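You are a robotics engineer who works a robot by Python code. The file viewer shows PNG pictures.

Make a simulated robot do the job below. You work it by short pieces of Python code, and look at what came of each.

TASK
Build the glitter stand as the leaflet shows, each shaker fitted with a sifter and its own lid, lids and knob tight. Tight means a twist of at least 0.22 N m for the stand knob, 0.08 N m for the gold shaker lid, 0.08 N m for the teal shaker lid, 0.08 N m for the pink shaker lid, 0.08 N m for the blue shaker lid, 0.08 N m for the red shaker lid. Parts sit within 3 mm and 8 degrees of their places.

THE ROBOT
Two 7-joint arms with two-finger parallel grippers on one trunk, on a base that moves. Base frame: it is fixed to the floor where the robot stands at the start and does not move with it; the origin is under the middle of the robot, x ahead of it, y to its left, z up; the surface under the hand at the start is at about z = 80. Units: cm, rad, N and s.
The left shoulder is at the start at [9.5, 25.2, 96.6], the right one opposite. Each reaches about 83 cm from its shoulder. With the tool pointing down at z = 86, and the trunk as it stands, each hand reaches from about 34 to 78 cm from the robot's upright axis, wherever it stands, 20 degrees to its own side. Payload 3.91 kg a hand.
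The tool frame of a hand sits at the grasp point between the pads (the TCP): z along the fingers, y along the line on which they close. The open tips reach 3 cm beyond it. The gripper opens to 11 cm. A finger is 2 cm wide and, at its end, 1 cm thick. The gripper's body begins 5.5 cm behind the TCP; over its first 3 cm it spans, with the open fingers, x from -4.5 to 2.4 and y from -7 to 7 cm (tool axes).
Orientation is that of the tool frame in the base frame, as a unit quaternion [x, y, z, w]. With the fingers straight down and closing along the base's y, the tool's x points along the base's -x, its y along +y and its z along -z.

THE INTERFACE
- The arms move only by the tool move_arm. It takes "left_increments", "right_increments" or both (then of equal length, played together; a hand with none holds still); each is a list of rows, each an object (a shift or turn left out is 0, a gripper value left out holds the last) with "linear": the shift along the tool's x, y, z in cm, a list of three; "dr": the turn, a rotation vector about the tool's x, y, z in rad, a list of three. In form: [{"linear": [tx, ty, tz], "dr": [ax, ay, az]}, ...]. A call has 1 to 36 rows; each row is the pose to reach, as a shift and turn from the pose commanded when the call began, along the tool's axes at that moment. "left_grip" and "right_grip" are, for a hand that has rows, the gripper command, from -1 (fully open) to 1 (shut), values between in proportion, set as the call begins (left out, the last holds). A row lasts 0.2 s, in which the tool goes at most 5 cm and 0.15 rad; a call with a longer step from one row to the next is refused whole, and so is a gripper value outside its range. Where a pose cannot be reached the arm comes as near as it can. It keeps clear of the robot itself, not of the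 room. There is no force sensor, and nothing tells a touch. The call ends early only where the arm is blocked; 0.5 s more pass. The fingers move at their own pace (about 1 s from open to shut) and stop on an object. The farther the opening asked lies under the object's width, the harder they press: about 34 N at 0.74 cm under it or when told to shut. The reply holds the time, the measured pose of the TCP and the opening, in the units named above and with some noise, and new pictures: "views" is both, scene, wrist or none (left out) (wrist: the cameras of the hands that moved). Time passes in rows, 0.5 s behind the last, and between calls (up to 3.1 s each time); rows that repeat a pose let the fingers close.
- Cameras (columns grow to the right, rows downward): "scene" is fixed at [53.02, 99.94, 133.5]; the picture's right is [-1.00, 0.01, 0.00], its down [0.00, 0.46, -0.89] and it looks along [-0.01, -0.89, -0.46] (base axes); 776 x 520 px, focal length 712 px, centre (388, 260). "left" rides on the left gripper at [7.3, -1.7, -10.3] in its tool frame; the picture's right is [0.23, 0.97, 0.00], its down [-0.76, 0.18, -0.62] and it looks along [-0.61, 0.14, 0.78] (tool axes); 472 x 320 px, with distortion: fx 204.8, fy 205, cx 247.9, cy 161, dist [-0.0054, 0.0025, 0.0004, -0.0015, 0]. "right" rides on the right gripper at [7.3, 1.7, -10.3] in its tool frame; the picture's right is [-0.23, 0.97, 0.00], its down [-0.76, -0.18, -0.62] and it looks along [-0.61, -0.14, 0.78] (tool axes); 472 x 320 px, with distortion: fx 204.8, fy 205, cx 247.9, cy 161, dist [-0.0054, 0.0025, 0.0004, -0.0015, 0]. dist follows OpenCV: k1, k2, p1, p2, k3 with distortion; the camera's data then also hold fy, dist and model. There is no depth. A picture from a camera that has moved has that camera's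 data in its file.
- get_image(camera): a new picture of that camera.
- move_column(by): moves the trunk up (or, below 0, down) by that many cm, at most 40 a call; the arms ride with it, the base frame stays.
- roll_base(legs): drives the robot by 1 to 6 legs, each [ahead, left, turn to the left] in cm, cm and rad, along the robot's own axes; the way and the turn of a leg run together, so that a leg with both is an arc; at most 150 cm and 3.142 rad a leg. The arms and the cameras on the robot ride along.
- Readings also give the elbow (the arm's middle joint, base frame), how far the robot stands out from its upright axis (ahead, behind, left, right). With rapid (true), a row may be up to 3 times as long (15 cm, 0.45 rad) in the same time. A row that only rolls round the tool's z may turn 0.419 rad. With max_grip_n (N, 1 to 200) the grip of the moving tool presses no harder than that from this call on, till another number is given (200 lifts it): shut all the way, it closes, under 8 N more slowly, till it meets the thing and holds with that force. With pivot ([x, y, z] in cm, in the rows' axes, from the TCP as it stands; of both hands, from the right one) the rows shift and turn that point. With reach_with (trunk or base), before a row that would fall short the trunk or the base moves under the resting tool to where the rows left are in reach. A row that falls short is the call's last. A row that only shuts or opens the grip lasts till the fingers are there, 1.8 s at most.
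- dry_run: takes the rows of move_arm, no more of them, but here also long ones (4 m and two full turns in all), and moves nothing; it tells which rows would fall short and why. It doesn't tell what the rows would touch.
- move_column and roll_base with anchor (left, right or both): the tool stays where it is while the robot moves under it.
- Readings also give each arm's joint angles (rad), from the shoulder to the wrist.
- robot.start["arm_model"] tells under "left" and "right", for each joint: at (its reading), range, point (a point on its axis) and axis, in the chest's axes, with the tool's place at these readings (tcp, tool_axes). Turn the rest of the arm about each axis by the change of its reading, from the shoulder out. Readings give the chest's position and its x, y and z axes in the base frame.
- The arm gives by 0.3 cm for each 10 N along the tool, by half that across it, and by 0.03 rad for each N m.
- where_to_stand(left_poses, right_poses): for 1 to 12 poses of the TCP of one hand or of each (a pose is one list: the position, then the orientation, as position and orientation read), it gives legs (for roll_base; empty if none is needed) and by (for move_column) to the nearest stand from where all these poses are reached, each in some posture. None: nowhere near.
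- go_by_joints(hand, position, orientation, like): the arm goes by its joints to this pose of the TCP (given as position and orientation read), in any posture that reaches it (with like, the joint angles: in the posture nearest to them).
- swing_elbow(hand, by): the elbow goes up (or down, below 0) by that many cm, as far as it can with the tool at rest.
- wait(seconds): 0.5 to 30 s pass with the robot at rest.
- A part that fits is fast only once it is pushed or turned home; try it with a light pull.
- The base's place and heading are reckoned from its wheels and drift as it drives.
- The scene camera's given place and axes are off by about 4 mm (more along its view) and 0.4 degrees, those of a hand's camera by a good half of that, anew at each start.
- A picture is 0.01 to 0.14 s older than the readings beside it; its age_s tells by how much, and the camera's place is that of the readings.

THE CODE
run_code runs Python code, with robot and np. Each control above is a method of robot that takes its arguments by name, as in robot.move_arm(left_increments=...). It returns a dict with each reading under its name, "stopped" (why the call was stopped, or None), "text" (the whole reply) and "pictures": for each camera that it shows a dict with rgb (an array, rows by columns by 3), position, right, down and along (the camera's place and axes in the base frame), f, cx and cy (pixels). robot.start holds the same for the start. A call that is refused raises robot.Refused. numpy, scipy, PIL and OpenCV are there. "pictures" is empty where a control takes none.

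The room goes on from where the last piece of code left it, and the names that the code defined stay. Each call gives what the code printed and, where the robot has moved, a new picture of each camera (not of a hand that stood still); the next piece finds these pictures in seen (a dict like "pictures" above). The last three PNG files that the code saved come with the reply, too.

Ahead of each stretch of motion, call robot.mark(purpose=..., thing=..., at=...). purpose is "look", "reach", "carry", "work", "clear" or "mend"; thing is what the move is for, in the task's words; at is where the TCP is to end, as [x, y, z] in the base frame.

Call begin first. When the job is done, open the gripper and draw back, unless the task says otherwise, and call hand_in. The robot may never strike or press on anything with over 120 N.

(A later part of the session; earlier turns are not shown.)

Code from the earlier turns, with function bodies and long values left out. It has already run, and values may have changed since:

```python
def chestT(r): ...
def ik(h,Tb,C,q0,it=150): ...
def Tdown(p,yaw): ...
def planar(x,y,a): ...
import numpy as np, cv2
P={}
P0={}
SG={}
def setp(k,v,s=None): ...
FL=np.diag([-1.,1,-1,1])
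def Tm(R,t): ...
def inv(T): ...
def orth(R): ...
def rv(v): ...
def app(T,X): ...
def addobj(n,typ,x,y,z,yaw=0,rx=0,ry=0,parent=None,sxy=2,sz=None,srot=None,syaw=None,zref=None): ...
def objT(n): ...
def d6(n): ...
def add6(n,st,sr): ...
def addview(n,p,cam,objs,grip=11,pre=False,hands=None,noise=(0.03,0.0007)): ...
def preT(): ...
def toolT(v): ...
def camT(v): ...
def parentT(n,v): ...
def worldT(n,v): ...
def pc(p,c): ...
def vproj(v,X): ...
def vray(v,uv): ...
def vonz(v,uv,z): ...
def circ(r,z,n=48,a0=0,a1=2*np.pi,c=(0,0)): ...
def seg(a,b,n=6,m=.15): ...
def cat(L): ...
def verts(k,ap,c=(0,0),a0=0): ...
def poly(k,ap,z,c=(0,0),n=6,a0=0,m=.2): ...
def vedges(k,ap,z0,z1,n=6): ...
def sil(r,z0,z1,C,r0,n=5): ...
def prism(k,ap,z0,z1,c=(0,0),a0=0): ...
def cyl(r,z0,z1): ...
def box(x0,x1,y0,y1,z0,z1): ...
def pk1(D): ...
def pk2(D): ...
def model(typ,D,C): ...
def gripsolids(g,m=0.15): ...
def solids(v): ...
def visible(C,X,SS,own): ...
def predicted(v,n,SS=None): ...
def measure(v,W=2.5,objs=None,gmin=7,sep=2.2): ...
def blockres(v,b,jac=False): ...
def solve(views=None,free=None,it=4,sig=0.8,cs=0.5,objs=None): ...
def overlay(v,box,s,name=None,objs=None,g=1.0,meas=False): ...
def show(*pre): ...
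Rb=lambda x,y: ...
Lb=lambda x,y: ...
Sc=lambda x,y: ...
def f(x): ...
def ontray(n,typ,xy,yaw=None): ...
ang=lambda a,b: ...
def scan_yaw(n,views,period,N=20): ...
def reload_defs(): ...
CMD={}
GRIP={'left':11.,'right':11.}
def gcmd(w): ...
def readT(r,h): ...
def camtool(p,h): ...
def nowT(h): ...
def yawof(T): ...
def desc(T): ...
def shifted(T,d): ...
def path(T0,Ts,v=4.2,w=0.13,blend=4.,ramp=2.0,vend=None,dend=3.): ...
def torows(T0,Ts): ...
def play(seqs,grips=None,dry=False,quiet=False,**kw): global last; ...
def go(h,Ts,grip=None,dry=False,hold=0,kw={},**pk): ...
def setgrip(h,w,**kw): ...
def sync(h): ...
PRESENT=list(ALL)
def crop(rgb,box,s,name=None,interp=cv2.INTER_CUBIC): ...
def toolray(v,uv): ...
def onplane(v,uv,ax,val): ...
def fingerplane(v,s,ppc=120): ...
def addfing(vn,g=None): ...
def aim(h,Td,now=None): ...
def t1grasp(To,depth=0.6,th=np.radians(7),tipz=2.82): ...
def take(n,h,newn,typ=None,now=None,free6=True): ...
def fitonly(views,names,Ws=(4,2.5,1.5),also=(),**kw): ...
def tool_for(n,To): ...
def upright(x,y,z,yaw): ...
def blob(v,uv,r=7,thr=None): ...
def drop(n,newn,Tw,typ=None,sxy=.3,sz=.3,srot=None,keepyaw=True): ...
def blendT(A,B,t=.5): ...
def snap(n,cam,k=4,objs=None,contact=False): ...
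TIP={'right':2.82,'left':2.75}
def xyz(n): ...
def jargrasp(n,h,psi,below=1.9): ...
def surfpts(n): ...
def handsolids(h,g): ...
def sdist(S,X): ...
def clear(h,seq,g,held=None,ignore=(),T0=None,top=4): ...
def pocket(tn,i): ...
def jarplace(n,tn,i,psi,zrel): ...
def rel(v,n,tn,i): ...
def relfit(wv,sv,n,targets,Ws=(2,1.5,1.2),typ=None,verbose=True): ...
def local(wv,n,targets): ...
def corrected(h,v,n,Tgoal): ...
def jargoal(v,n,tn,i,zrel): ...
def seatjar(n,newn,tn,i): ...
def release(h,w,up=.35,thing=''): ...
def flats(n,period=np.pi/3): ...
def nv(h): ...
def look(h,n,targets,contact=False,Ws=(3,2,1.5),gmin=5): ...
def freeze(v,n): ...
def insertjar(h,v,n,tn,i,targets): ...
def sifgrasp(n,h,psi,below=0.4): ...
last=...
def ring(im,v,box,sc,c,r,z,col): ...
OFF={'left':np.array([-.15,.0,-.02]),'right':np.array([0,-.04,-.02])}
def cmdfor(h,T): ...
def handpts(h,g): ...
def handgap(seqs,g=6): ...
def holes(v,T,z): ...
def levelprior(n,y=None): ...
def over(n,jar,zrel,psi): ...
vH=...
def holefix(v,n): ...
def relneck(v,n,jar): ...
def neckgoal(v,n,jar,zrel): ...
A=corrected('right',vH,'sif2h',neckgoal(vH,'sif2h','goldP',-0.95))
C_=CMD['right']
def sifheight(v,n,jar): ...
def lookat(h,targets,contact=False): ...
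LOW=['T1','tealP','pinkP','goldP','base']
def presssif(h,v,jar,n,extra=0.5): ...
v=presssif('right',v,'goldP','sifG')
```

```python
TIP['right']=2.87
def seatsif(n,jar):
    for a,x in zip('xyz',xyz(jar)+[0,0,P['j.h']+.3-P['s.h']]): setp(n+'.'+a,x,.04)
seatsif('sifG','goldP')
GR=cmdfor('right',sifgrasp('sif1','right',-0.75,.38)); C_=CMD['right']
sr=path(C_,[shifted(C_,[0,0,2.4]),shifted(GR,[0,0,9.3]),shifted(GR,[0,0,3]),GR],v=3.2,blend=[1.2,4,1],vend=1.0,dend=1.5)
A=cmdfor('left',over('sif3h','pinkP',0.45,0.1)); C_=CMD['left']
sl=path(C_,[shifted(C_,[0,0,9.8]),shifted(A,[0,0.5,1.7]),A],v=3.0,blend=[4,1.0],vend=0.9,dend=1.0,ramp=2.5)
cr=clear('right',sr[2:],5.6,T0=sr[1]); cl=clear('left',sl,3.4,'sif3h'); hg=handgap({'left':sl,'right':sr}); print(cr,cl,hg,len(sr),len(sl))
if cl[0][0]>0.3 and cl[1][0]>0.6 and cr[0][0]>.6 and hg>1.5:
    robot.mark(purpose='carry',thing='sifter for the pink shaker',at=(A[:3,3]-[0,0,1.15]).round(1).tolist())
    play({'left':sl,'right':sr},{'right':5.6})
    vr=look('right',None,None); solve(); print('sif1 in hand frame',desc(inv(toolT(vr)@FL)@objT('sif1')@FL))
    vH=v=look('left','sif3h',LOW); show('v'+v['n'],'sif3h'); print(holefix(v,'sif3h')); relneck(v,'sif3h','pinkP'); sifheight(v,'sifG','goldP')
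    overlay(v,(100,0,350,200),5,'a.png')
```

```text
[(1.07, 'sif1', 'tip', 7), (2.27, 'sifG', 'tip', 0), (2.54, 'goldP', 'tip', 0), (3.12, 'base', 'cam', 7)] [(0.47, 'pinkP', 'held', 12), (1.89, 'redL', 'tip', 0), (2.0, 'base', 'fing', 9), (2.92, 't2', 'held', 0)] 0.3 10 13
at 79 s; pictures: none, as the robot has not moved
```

```python
GR=cmdfor('right',sifgrasp('sif1','right',-0.3,.38)); C_=CMD['right']
sr=path(C_,[shifted(C_,[0,0,2.4]),shifted(GR,[0,0,9.3]),shifted(GR,[0,0,3]),GR],v=3.2,w=.145,blend=[1.2,4,1],vend=1.0,dend=1.5)
A=cmdfor('left',over('sif3h','pinkP',0.45,-0.1)); C_=CMD['left']
sl=path(C_,[shifted(C_,[0,0,9.8]),shifted(A,[0,0.5,1.7]),A],v=2.8,blend=[4,1.0],vend=0.9,dend=1.0,ramp=2.5)
srp=sr+[sr[-1]]*5
print([handgap({'left':[a],'right':[b]}) for a,b in zip(sl,srp)])
cr=clear('right',sr[2:],5.6,T0=sr[1]); cl=clear('left',sl,4.4,'sif3h'); hg=handgap({'left':sl,'right':sr}); print(cr,cl,hg,len(sr),len(sl))
if cl[0][0]>0.3 and cl[1][0]>0.6 and cr[0][0]>.6 and hg>1.5:
    robot.mark(purpose='carry',thing='sifter for the pink shaker',at=(A[:3,3]-[0,0,1.15]).round(1).tolist())
    play({'left':sl,'right':sr},{'right':5.6})
    vr=look('right',None,None); solve(); print('sif1 in hand frame',desc(inv(toolT(vr)@FL)@objT('sif1')@FL))
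    vH=v=look('left','sif3h',LOW); show('v'+v['n'],'sif3h'); print(holefix(v,'sif3h')); relneck(v,'sif3h','pinkP'); sifheight(v,'sifG','goldP')
    overlay(v,(100,0,350,200),5,'a.png')
```

```text
[np.float64(5.4), np.float64(6.3), np.float64(8.6), np.float64(11.0), np.float64(12.4), np.float64(12.8), np.float64(11.1), np.float64(9.4), np.float64(6.8), np.float64(4.4), np.float64(2.6), np.float64(2.2), np.float64(2.1), np.float64(2.1)]
[(1.06, 'sif1', 'tip', 7), (2.25, 'sifG', 'tip', 0), (2.53, 'goldP', 'tip', 0), (2.69, 'T1', 'fing', 8)] [(0.47, 'pinkP', 'held', 13), (1.34, 'base', 'fing', 10), (1.39, 'redL', 'tip', 0), (2.92, 't2', 'held', 0)] 2.1 11 14
t=82.0 left p=[60.658 18.252 92.208] yaw=-0.102 tilt=[0.001 0.002] off [-0.161 -0.04   0.002] [ 0.001  0.002 -0.002] grip 3.21 q [2.035, 0.368, -1.517, 1.693, 1.539, -1.613, 1.574]
t=82.0 right p=[64.605  3.323 84.21 ] yaw=-0.303 tilt=[0.004 0.   ] off [-0.072 -0.111 -0.08 ] [ 0.004  0.    -0.003] grip 5.66 q [2.068, 0.264, -1.808, 1.276, -1.504, 1.337, -2.187]
sif1 in hand frame p=[ 0.089  0.042 -3.515] yaw=0.304 tilt=[-0.004 -0.002]
vL116 t0=0.039(0.008) r0=0.001(0.001) t1=0.017(0.007) r1=-0.000(0.001) t2=0.021(0.020) r2=-0.000(0.001)
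sif3h x=-0.054(0.030) y=0.027(0.026) z=-3.348(0.038) rx=-0.000(0.004) ry=-0.001(0.009)
[1.054 0.504]
sif3h - neck top [ 0.054 -0.072  0.398] tilt [-0.     0.001]
top over neck 0.277  sideways 0.018  radii [1.047 0.5  ] 18 0.005
at 82 s; pictures: scene, right, left, a.png
```

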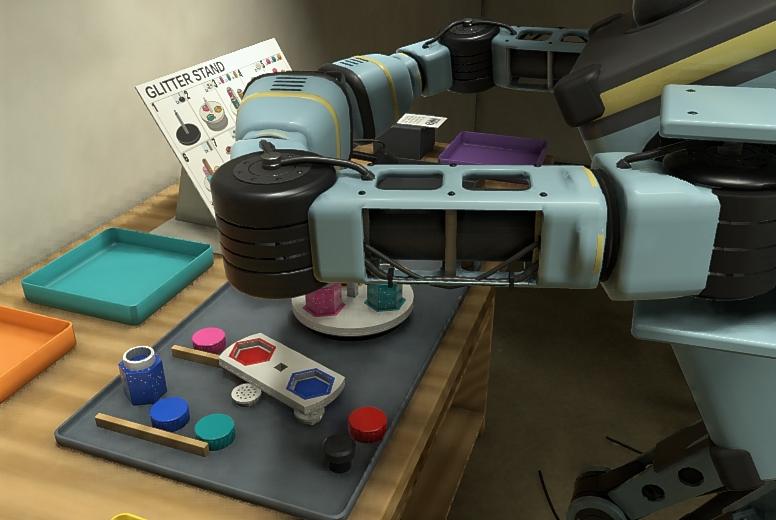

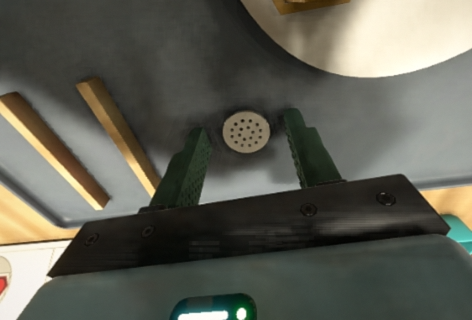

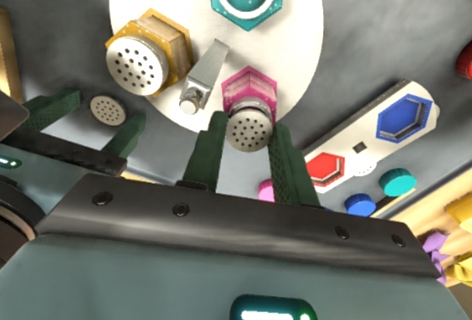

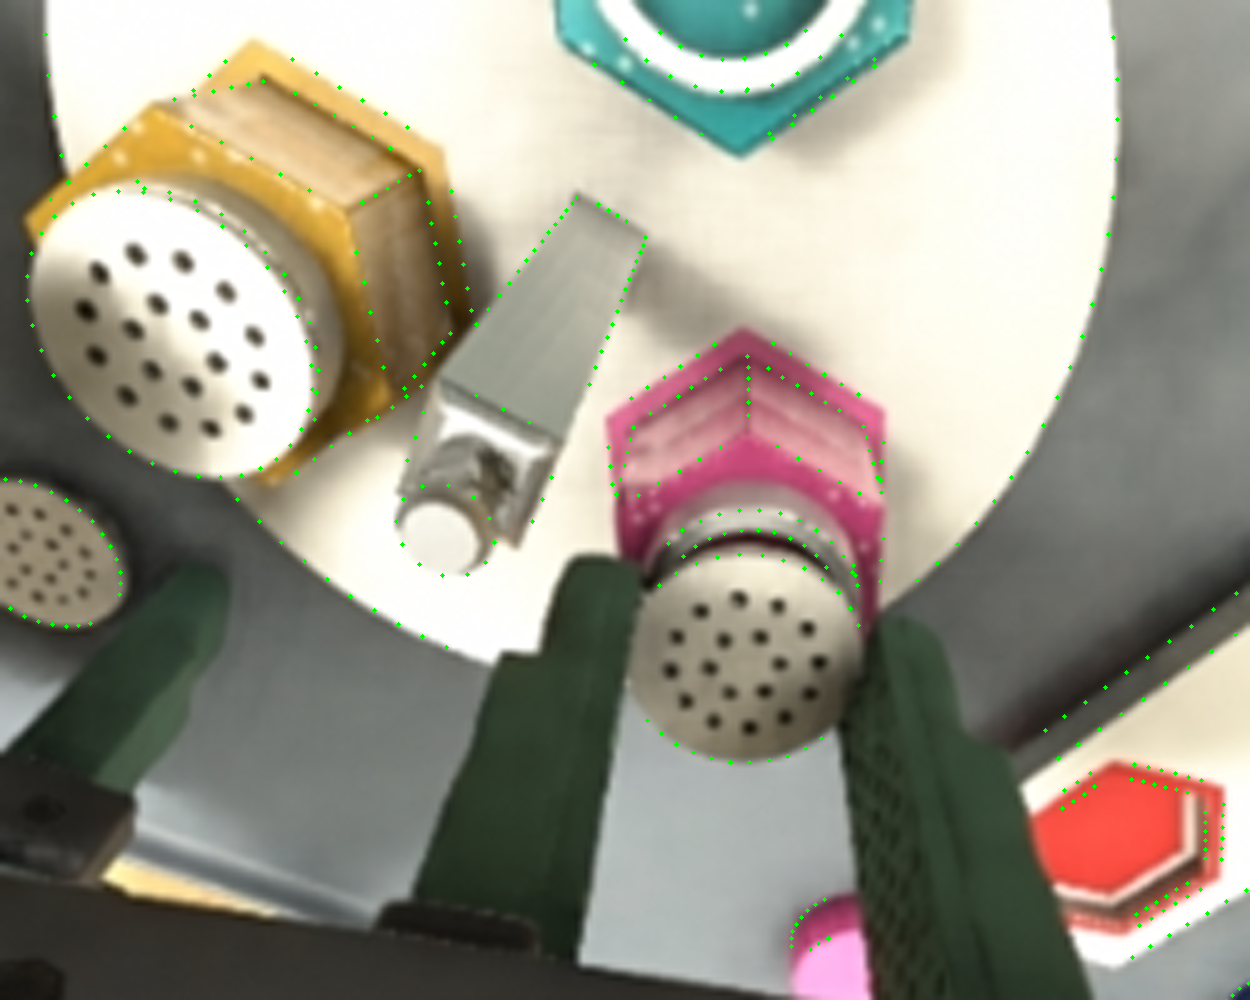

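```python
def fitsifter(h,vH,n,jar,newn,targets,thing):
    A=corrected(h,vH,n,neckgoal(vH,n,jar,-0.75))
    play({h:[shifted(A,[0,0,z]) for z in(1.0,.8,.55,.3,.1,0)]})
    v=look(h,n,targets,True); holefix(v,n); d=relneck(v,n,jar); show(n)
    if d[2]>-0.35 or GRIP[h]<3.1: print('NOT IN'); return v
    drop(n,newn,worldT(n,v)); seatsif(newn,jar)
    C_=CMD[h]; robot.mark(purpose='work',thing=thing+' (press home)',at=C_[:3,3].round(1).tolist())
    up=xyz(jar)[2]+P['j.h']+.3+TIP[h]+.65-toolT(v)[2,3]+(d[2]+.75)
    play({h:[shifted(C_,[0,0,z]) for z in(.15,.2,up*.6,up)]},{h:4.4})
    v=lookat(h,targets); hh=sifheight(v,newn,jar); crop(v['p']['rgb'],(190,60,300,180),8,'b.png')
    if hh>.5 or GRIP[h]<4: print('HIGH'); return v
    return presssif(h,v,jar,newn)
v=fitsifter('left',vH,'sif3h','pinkP','sifP',LOW,'sifter on the pink shaker')
```

```text
t=83.3 left p=[60.739 18.389 91.215] yaw=-0.103 tilt=[-0.002  0.002] off [-0.022  0.026  0.157] [-0.002  0.003 -0.003] grip 3.21 q [2.019, 0.372, -1.525, 1.696, 1.524, -1.602, 1.574]
sif3h - neck top [ 0.043  0.046 -0.542] tilt [-0.002  0.004]
sif3h x=-0.023(0.029) y=0.030(0.026) z=-3.353(0.038) rx=-0.000(0.004) ry=0.002(0.009)
t=84.4 left p=[60.705 18.425 92.098] yaw=-0.100 tilt=[-0.004 -0.   ] off [-0.056  0.062 -0.059] [-0.004  0.001 -0.   ] grip 4.37 q [2.03, 0.374, -1.513, 1.698, 1.534, -1.614, 1.576]
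top over neck 0.289  sideways 0.044  radii [1.047 0.499] 18 0.008
t=86.3 left p=[60.586 18.262 91.606] yaw=-0.102 tilt=[-0.001 -0.001] off [-0.109 -0.067  0.502] [-0.002  0.    -0.002] grip 1.0 q [2.019, 0.372, -1.517, 1.698, 1.522, -1.609, 1.578]
tool p=[60.592 18.397 91.556] yaw=-0.102 tilt=[-0.001 -0.001] TCP over neck top 3.114
at 86 s; pictures: scene, left, b.png
```

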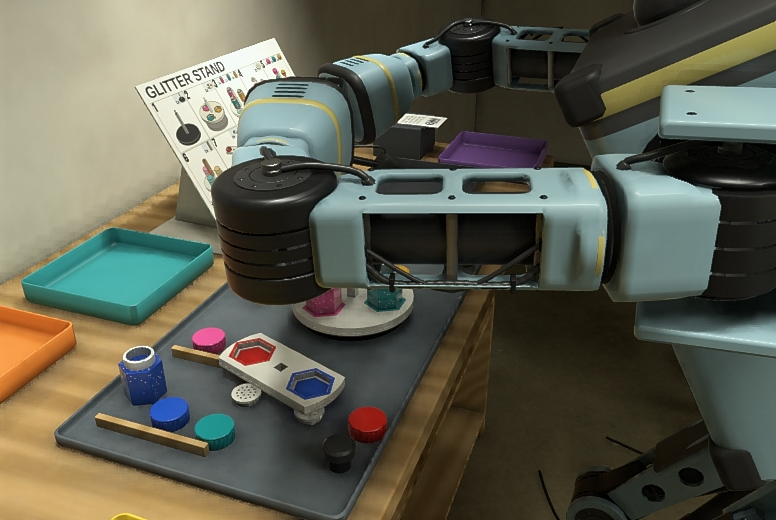

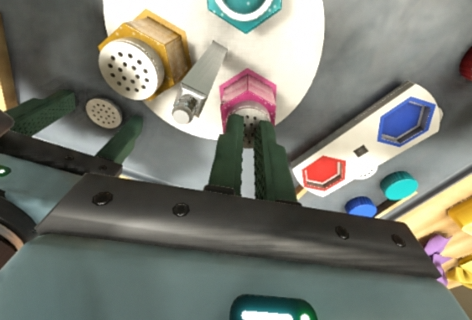

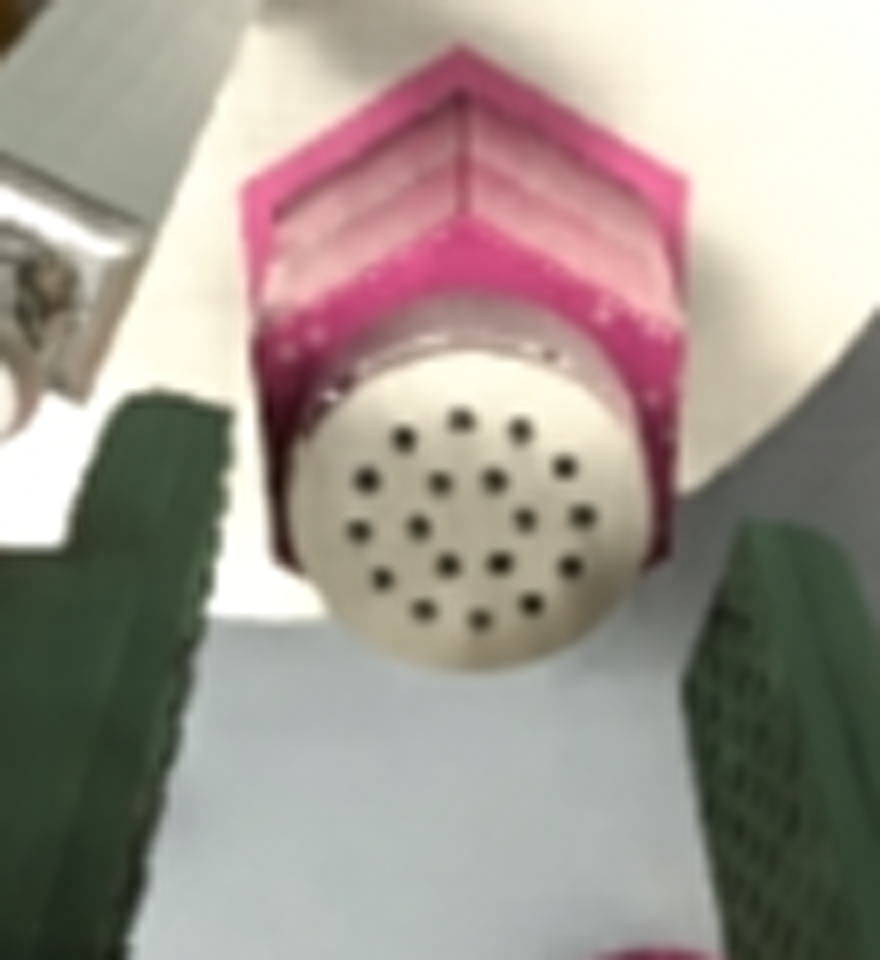

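```python
TIP['left']=2.82; OFF['left']=np.array([-.1,0,0]); OFF['right']=np.array([-.03,-.03,0])
def lidgrasp(n,h,psi,below=1.05): return Tdown(xyz(n)+[0,0,P['l.h']-below+TIP[h]],psi)
GL=cmdfor('left',lidgrasp('pinkL','left',1.2)); C_=CMD['left']
sl=path(C_,[shifted(C_,[0,0,2.2]),shifted(GL,[-1,-.3,8.5]),shifted(GL,[0,0,3]),GL],v=3.4,w=.145,blend=[1.1,4,1],vend=1.0,dend=1.5)
sr=[CMD['right']]
cl=clear('left',sl[2:],5.6,T0=sl[1]); hg=handgap({'left':sl}); d=play({'left':sl},dry=True); print(cl,hg,d)
if cl[0][0]>.55 and hg>1.5 and 'every' in d:
    robot.mark(purpose='reach',thing='pink shaker lid',at=GL[:3,3].round(1).tolist())
    play({'left':sl,'right':sr},{'right':2.85,'left':5.6})
    take('sif1','right','sif1h',now=toolT(vr)); levelprior('sif1h',-.02)
    vl=look('left',None,None); solve(); show('v'+vl['n'],'pinkL','left','fleft'); print('lid in hand frame',desc(inv(toolT(vl)@FL)@objT('pinkL')@FL))
    overlay(vl,(130,0,370,200),5,'a.png')
A=cmdfor('right',over('sif1h','tealP',0.45,-0.3)); C_=CMD['right']
W2=A.copy(); W2[:3,3]=[51.8,10.5,A[2,3]+2]
seq=path(C_,[shifted(C_,[0,0,10.3]),W2,shifted(A,[0,0,1.6]),A],v=3.0,blend=[4,4,1.0],vend=0.9,dend=1.0,ramp=2.5)
cr=clear('right',seq,3.4,'sif1h'); print(cr,handgap({'right':seq}))
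```

```text
[(0.64, 'pinkL', 'tip', 12), (1.0, 't2', 'fing', 12), (1.69, 'bat2', 'tip', 12), (1.8, 'sifP', 'tip', 0)] 2.1 every row is in reach
t=89.6 left p=[75.049 23.869 84.064] yaw=1.200 tilt=[-0.    -0.005] off [-0.191  0.147 -0.024] [-0.    -0.005  0.   ] grip 5.61 q [1.925, 0.421, -1.559, 1.248, 1.45, -1.478, 2.388]
t=89.6 right p=[64.608  3.38  84.286] yaw=-0.293 tilt=[ 0.005 -0.001] off [-0.069 -0.054 -0.004] [ 0.005 -0.001  0.007] grip 3.23 q [2.07, 0.264, -1.806, 1.276, -1.504, 1.339, -2.194]
vL120 t0=-0.031(0.033) r0=0.001(0.001) t1=0.024(0.033) r1=0.000(0.001) t2=0.030(0.024) r2=-0.000(0.001)
pinkL x=75.140(0.023) y=23.715(0.022)
left t0=0.004(0.025) r0=-0.003(0.000) t1=-0.105(0.029) r1=-0.003(0.001) t2=-0.043(0.033) r2=-0.001(0.001)
fleft x=-0.112(0.032) y=0.018(0.024) z=0.041(0.071)
lid in hand frame p=[-0.123 -0.065 -3.246] yaw=-1.201 tilt=[0.005 0.001]
[(0.45, 'tealP', 'held', 13), (1.91, 'base', 'fing', 9), (2.13, 'sifG', 'held', 8), (2.33, 'goldP', 'held', 9)] 6.5
at 90 s; pictures: scene, right, left, a.png
```

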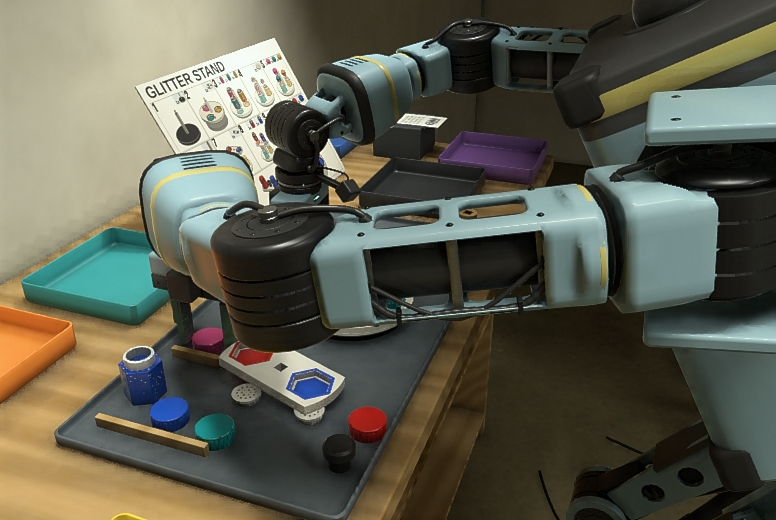

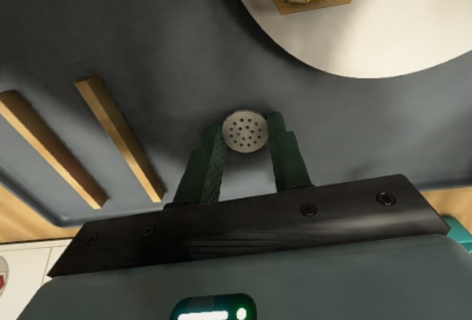

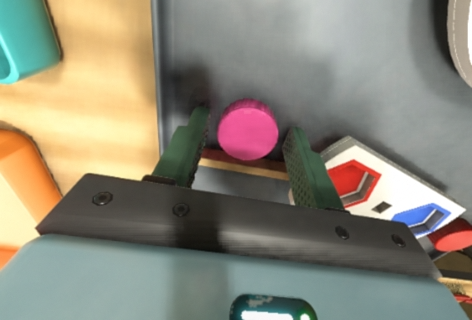

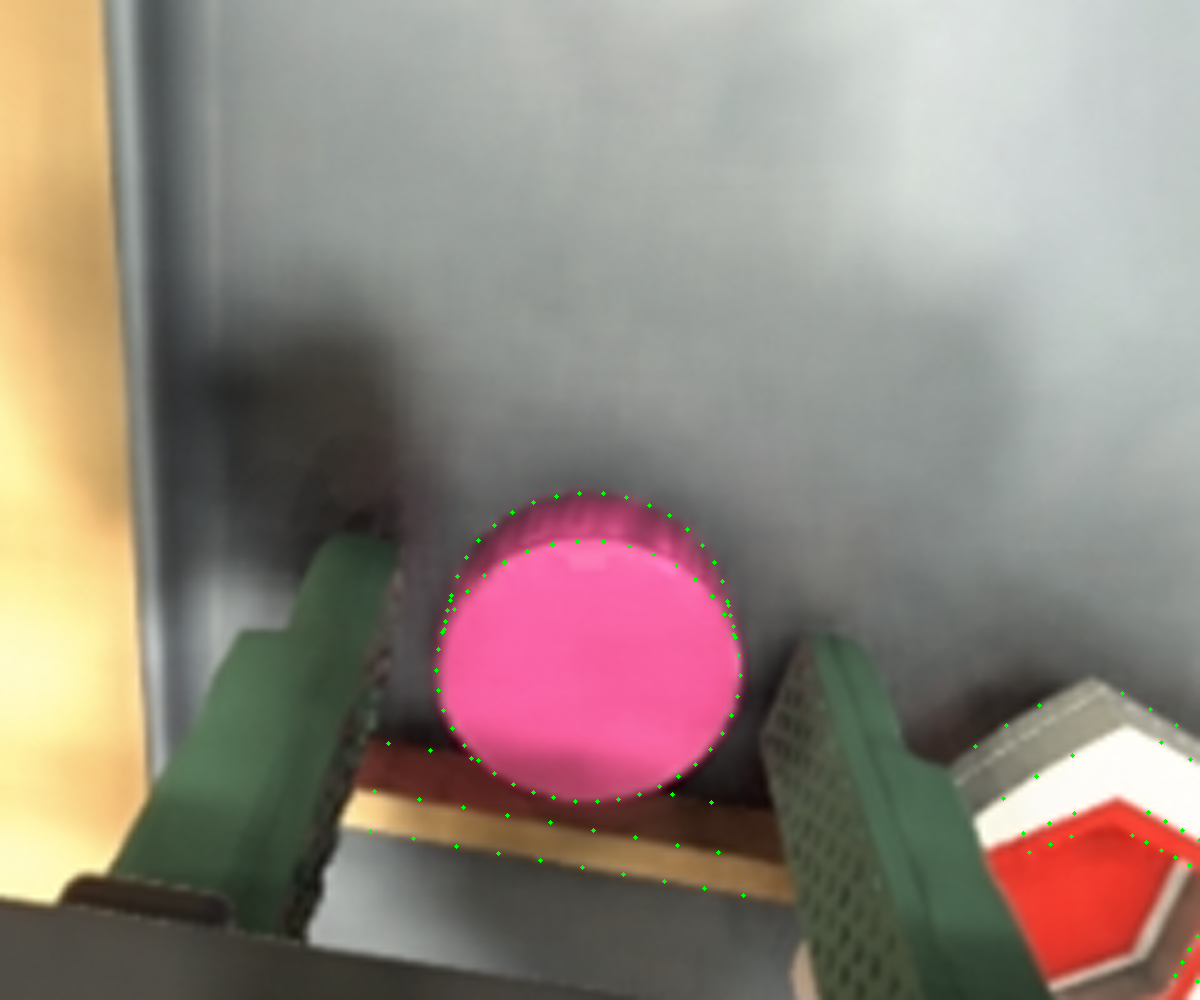

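```python
robot.mark(purpose='carry',thing='sifter for the teal shaker',at=(A[:3,3]-[0,0,1.15]).round(1).tolist())
play({'right':seq})
vH=v=look('right','sif1h',LOW); show('v'+v['n'],'sif1h'); print(holefix(v,'sif1h')); d=relneck(v,'sif1h','tealP')
overlay(v,(130,0,370,200),5,'a.png');
```

```text
t=92.7 right p=[52.378 17.143 92.392] yaw=-0.296 tilt=[0.003 0.003] off [ 0.    -0.027  0.004] [0.003 0.003 0.004] grip 3.23 q [2.239, 0.202, -1.738, 1.815, -1.442, 1.403, -1.613]
vR121 t0=0.005(0.013) r0=0.000(0.001) t1=-0.000(0.011) r1=0.000(0.001) t2=-0.034(0.031) r2=-0.000(0.001)
sif1h x=0.027(0.033) y=-0.011(0.033) z=-3.508(0.039) rx=-0.000(0.004) ry=-0.003(0.009)
[1.053 0.504]
sif1h - neck top [-0.017  0.041  0.493] tilt [ 0.002 -0.   ]
at 93 s; pictures: scene, right, a.png
```

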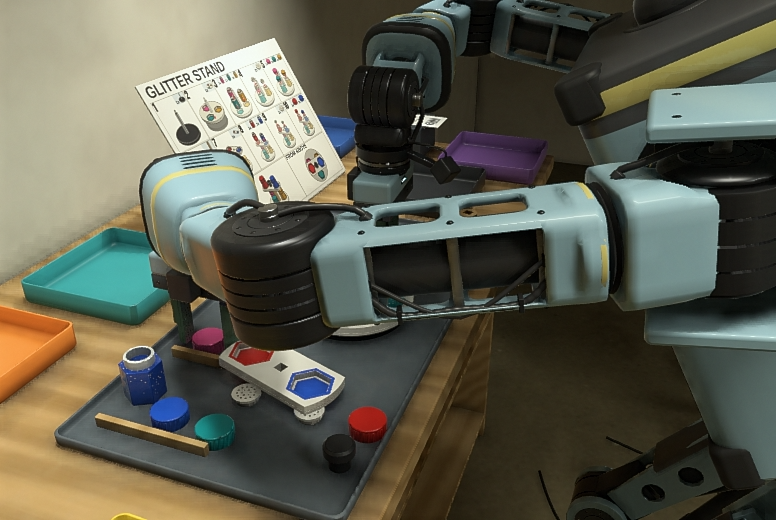

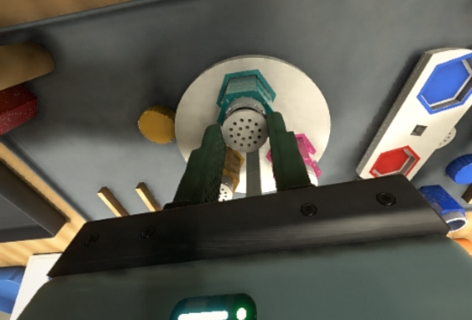

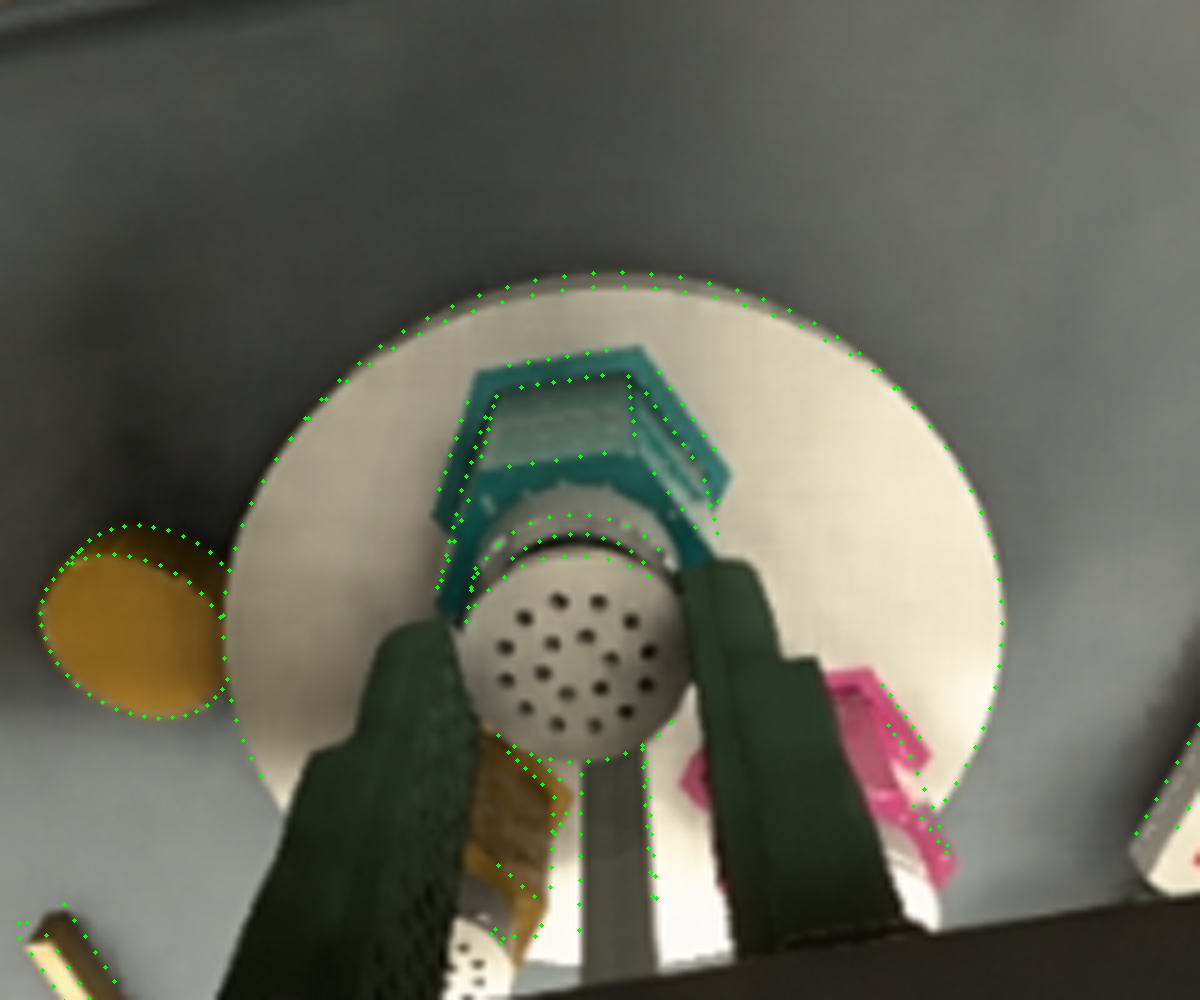

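```python
v=fitsifter('right',vH,'sif1h','tealP','sifT',LOW,'sifter on the teal shaker')
```

```text
t=94.0 right p=[52.336 17.179 91.293] yaw=-0.295 tilt=[0.004 0.   ] off [-0.059  0.045  0.149] [0.005 0.    0.005] grip 3.23 q [2.22, 0.202, -1.752, 1.815, -1.464, 1.388, -1.609]
sif1h - neck top [-0.043  0.009 -0.636] tilt [0.004 0.002]
sif1h x=0.055(0.029) y=-0.015(0.028) z=-3.519(0.038) rx=-0.000(0.004) ry=0.002(0.009)
t=95.2 right p=[52.434 17.145 92.279] yaw=-0.294 tilt=[-0.004  0.001] off [0.039 0.01  0.084] [-0.002  0.001  0.006] grip 4.46 q [2.236, 0.199, -1.738, 1.815, -1.449, 1.407, -1.607]
top over neck 0.107  sideways 0.015  radii [1.053 0.502] 18 0.004
t=96.9 right p=[52.501 17.049 91.685] yaw=-0.294 tilt=[-0.004 -0.002] off [ 0.023 -0.015  0.597] [-0.002 -0.002  0.006] grip 1.03 q [2.224, 0.201, -1.747, 1.813, -1.464, 1.398, -1.611]
tool p=[52.416 17.034 91.62 ] yaw=-0.294 tilt=[-0.004 -0.002] TCP over neck top 3.198
at 97 s; pictures: scene, right, b.png
```

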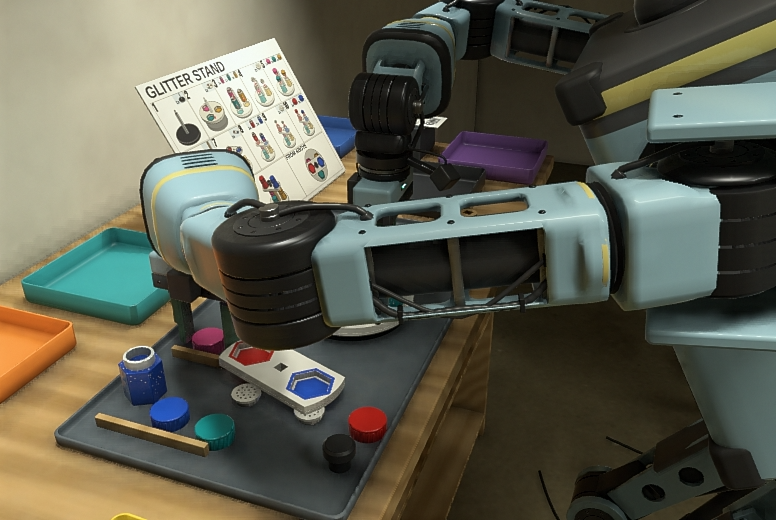

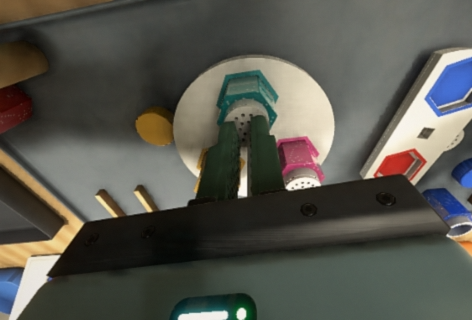

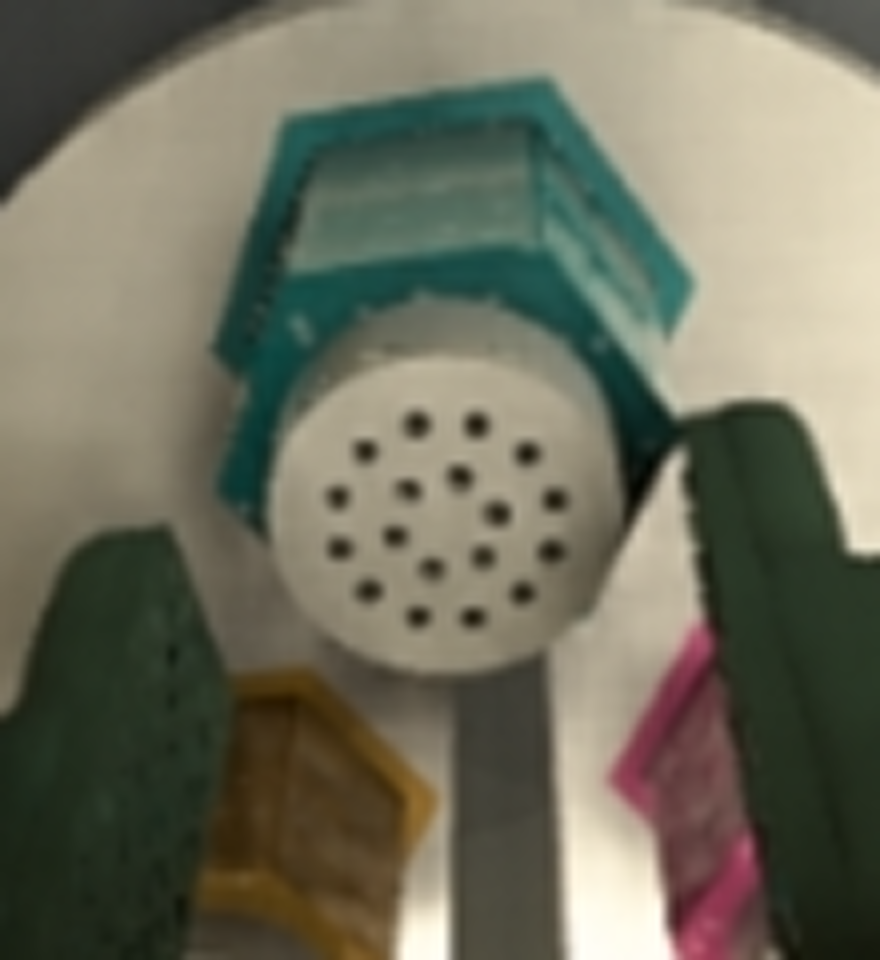

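```python
GR=cmdfor('right',lidgrasp('goldL','right',0.75)); C_=CMD['right']
sr=path(C_,[shifted(C_,[0,0,2.2]),shifted(GR,[-.3,-.5,9]),shifted(GR,[0,0,3]),GR],v=3.4,w=.145,blend=[1.1,3,1],vend=1.0,dend=1.5)
cr=clear('right',sr[2:],5.6,T0=sr[1]); hg=handgap({'right':sr}); d=play({'right':sr},dry=True); print(cr,hg,d)
if cr[0][0]>.5 and hg>1.5 and 'every' in d:
    robot.mark(purpose='reach',thing='gold shaker lid',at=GR[:3,3].round(1).tolist())
    play({'right':sr},{'right':5.6})
    vr=look('right',None,None); solve(); show('v'+vr['n'],'goldL','right','fright'); print('lid in hand frame',desc(inv(toolT(vr)@FL)@objT('goldL')@FL))
    overlay(vr,(130,0,370,200),5,'a.png')
```

```text
[(0.73, 'goldL', 'tip', 9), (1.04, 'T1', 'tip', 8), (1.65, 'sifT', 'tip', 2), (1.95, 'tealP', 'tip', 2)] 10.3 every row is in reach
t=100.2 right p=[50.686  6.382 84.15 ] yaw=0.745 tilt=[ 0.004 -0.001] off [-0.067 -0.217 -0.011] [ 0.004 -0.001 -0.005] grip 5.62 q [2.087, 0.492, -1.833, 1.929, -1.649, 1.323, -2.8]
vR125 t0=-0.018(0.025) r0=0.000(0.001) t1=-0.008(0.025) r1=0.000(0.001) t2=0.009(0.028) r2=-0.000(0.001)
goldL x=50.729(0.016) y=6.568(0.016)
right t0=0.172(0.018) r0=0.004(0.000) t1=-0.010(0.022) r1=0.001(0.000) t2=-0.030(0.029) r2=-0.004(0.001)
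fright x=-0.022(0.029) y=-0.018(0.017) z=-0.035(0.071)
lid in hand frame p=[ 0.06   0.066 -3.329] yaw=-0.745 tilt=[-0.003  0.003]
at 100 s; pictures: scene, right, a.png
```

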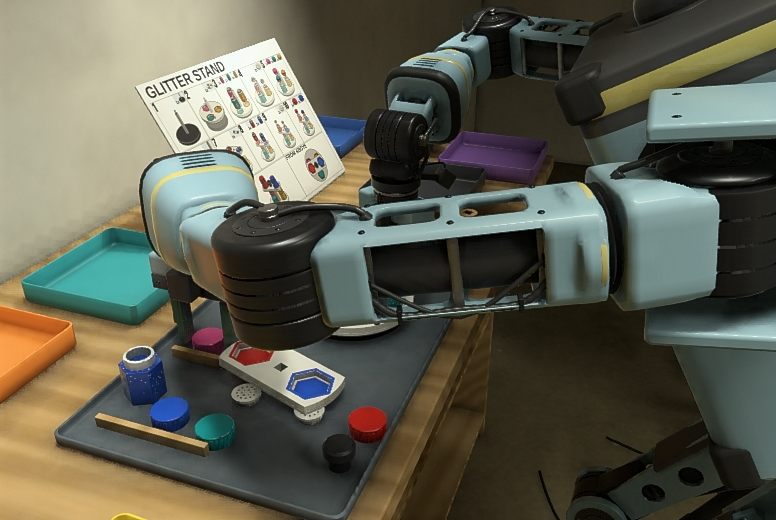

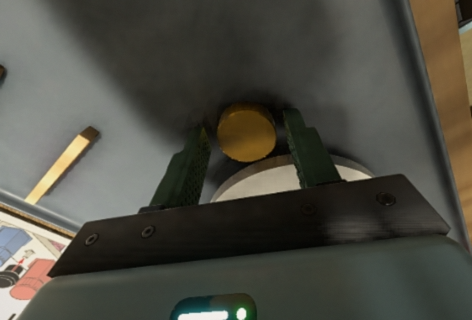

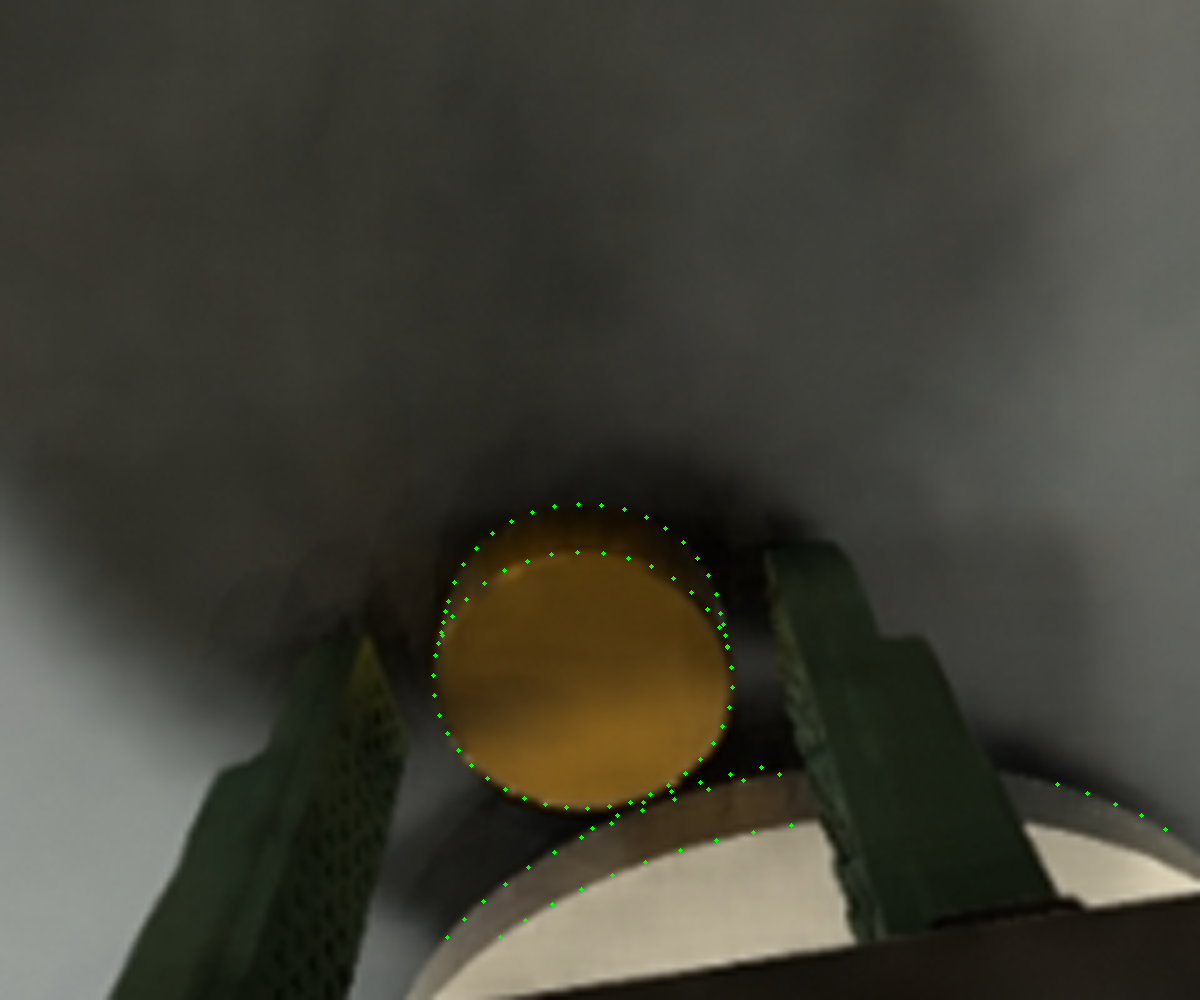

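```python
setgrip('right',0,max_grip_n=8); take('goldL','right','goldLh',now=toolT(vr)); levelprior('goldLh',-.02)
A=cmdfor('right',over('goldLh','goldP',0.3+0.4,0.72)); C_=CMD['right']; u=np.array([-.57,-.82,0])
seq=path(C_,[shifted(C_,.5*u+[0,0,3]),shifted(C_,.5*u+[0,0,10]),shifted(A,[0,0,1.5]),A],v=2.8,blend=[1.5,3,1.0],vend=0.9,dend=1.0,ramp=2.5)
cr=clear('right',seq,4.1,'goldLh'); d=play({'right':seq},dry=True); print(cr,handgap({'right':seq}),d)
if cr[0][0]>.15 and cr[1][0]>.3 and 'every' in d and GRIP['right']>3.9:
    robot.mark(purpose='carry',thing='gold shaker lid',at=(A[:3,3]-[0,0,1.5]).round(1).tolist())
    play({'right':seq})
    vH=v=look('right','goldLh',LOW); show('v'+v['n'],'goldLh'); d=relneck(v,'goldLh','goldP'); print(last['text'])
    overlay(v,(150,20,350,200),6,'a.png',g=.8)
```

```text
t=101.7 right p=[50.687  6.392 84.14 ] yaw=0.745 tilt=[ 0.004 -0.001] off [-0.067 -0.207 -0.021] [ 0.004 -0.001 -0.005] grip 4.13 q [2.087, 0.492, -1.833, 1.929, -1.649, 1.323, -2.798]
[(0.17, 'T1', 'held', 0), (0.44, 'sifG', 'held', 10), (0.7, 'goldP', 'held', 10), (0.95, 'base', 'fing', 10)] 9.0 every row is in reach
t=104.3 right p=[57.597 10.52  92.476] yaw=0.725 tilt=[0.005 0.003] off [ 0.03  -0.098 -0.012] [0.005 0.003 0.005] grip 4.13 q [2.201, 0.293, -1.714, 1.646, -1.454, 1.454, -2.883]
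vR126 t0=-0.054(0.012) r0=-0.000(0.001) t1=-0.018(0.011) r1=0.000(0.001) t2=-0.019(0.023) r2=0.000(0.001)
goldLh x=0.049(0.026) y=-0.006(0.019) z=-3.333(0.035) rx=0.000(0.004) ry=0.002(0.009)
goldLh - neck top [0.073 0.009 0.706] tilt [0.004 0.005]
time_s: 104.3
left_position: [75.15, 23.86, 83.99]
left_orientation: [-0.564, 0.826, -0.001, 0.002]
left_grip_width: 5.61
left_joint angles: [1.923, 0.421, -1.56, 1.248, 1.45, -1.477, 2.388]
left_elbow: [60.67, 50.98, 106.22]
right_position: [57.82, 10.51, 92.5]
right_orientation: [-0.355, 0.935, 0.002, 0.0]
right_grip_width: 4.13
right_joint angles: [2.201, 0.293, -1.714, 1.646, -1.454, 1.454, -2.883]
right_elbow: [38.29, -13.46, 114.47]
right joints allow a turn about the tool's z of: [6.283, 0.0]
trunk travel left (down, up): [-37.4, 14.0]
robot x, y, heading: [12.46, 30.46, -0.358]
stands out: [66.6, 30.0, 42.9, 38.3]
chest position: [17.29, 28.63, 112.06]
chest axes: [[0.8206, -0.3033, -0.4844], [0.3467, 0.938, 0.0], [0.4543, -0.168, 0.8749]]
at 104 s; pictures: scene, right, a.png
```

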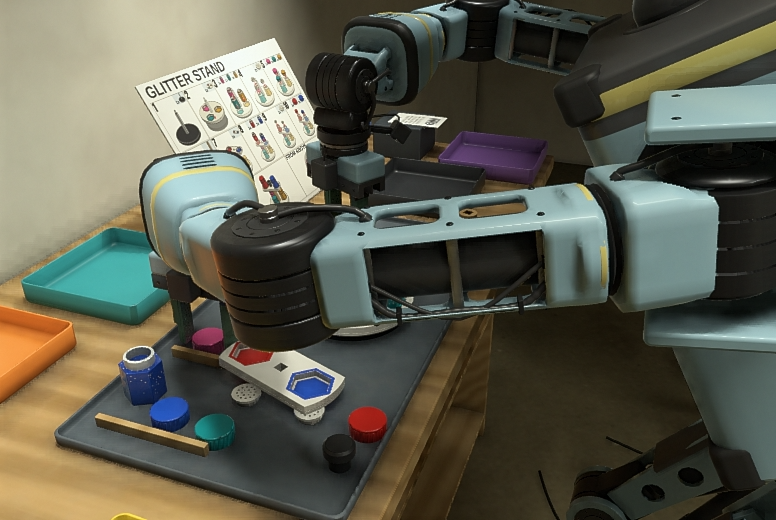

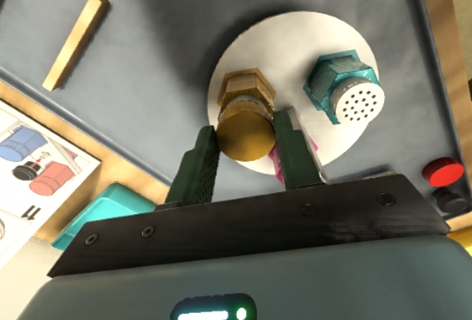

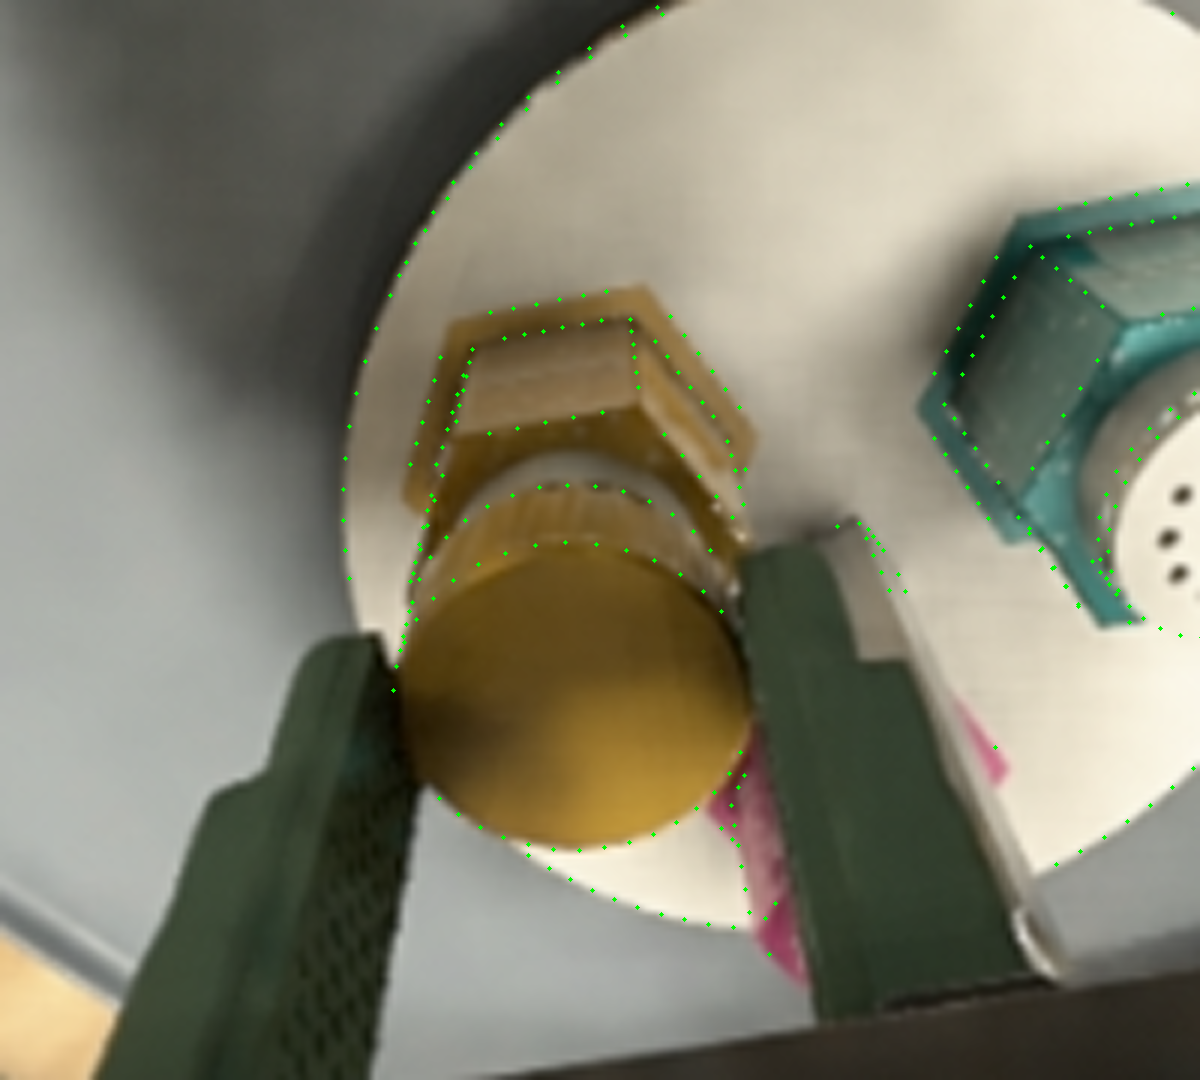

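```python
A=corrected('right',vH,'goldLh',neckgoal(vH,'goldLh','goldP',-0.85))
play({'right':[shifted(A,[0,0,z]) for z in(1.35,1.1,.8,.5,.25,.08,0)]})
SG['goldLh.z']=.15
v=look('right','goldLh',LOW,True); show('goldLh'); d=relneck(v,'goldLh','goldP'); print(desc(toolT(v)),desc(CMD['right']))
overlay(v,(180,50,320,180),9,'a.png',g=.8);
```

```text
t=105.8 right p=[57.332 10.554 91.117] yaw=0.723 tilt=[-0.004 -0.006] off [-0.146 -0.069  0.185] [-0.    -0.002  0.003] grip 4.13 q [2.182, 0.295, -1.731, 1.66, -1.487, 1.433, -2.868]
goldLh x=0.068(0.036) y=-0.023(0.020) z=-3.371(0.061) rx=-0.000(0.004) ry=0.000(0.009)
goldLh - neck top [-0.078 -0.052 -0.74 ] tilt [-0.004 -0.006]
p=[57.43  10.547 91.091] yaw=0.723 tilt=[-0.004 -0.006] p=[57.478 10.623 90.932] yaw=0.720 tilt=[-0.004 -0.005]
at 106 s; pictures: scene, right, a.png
```

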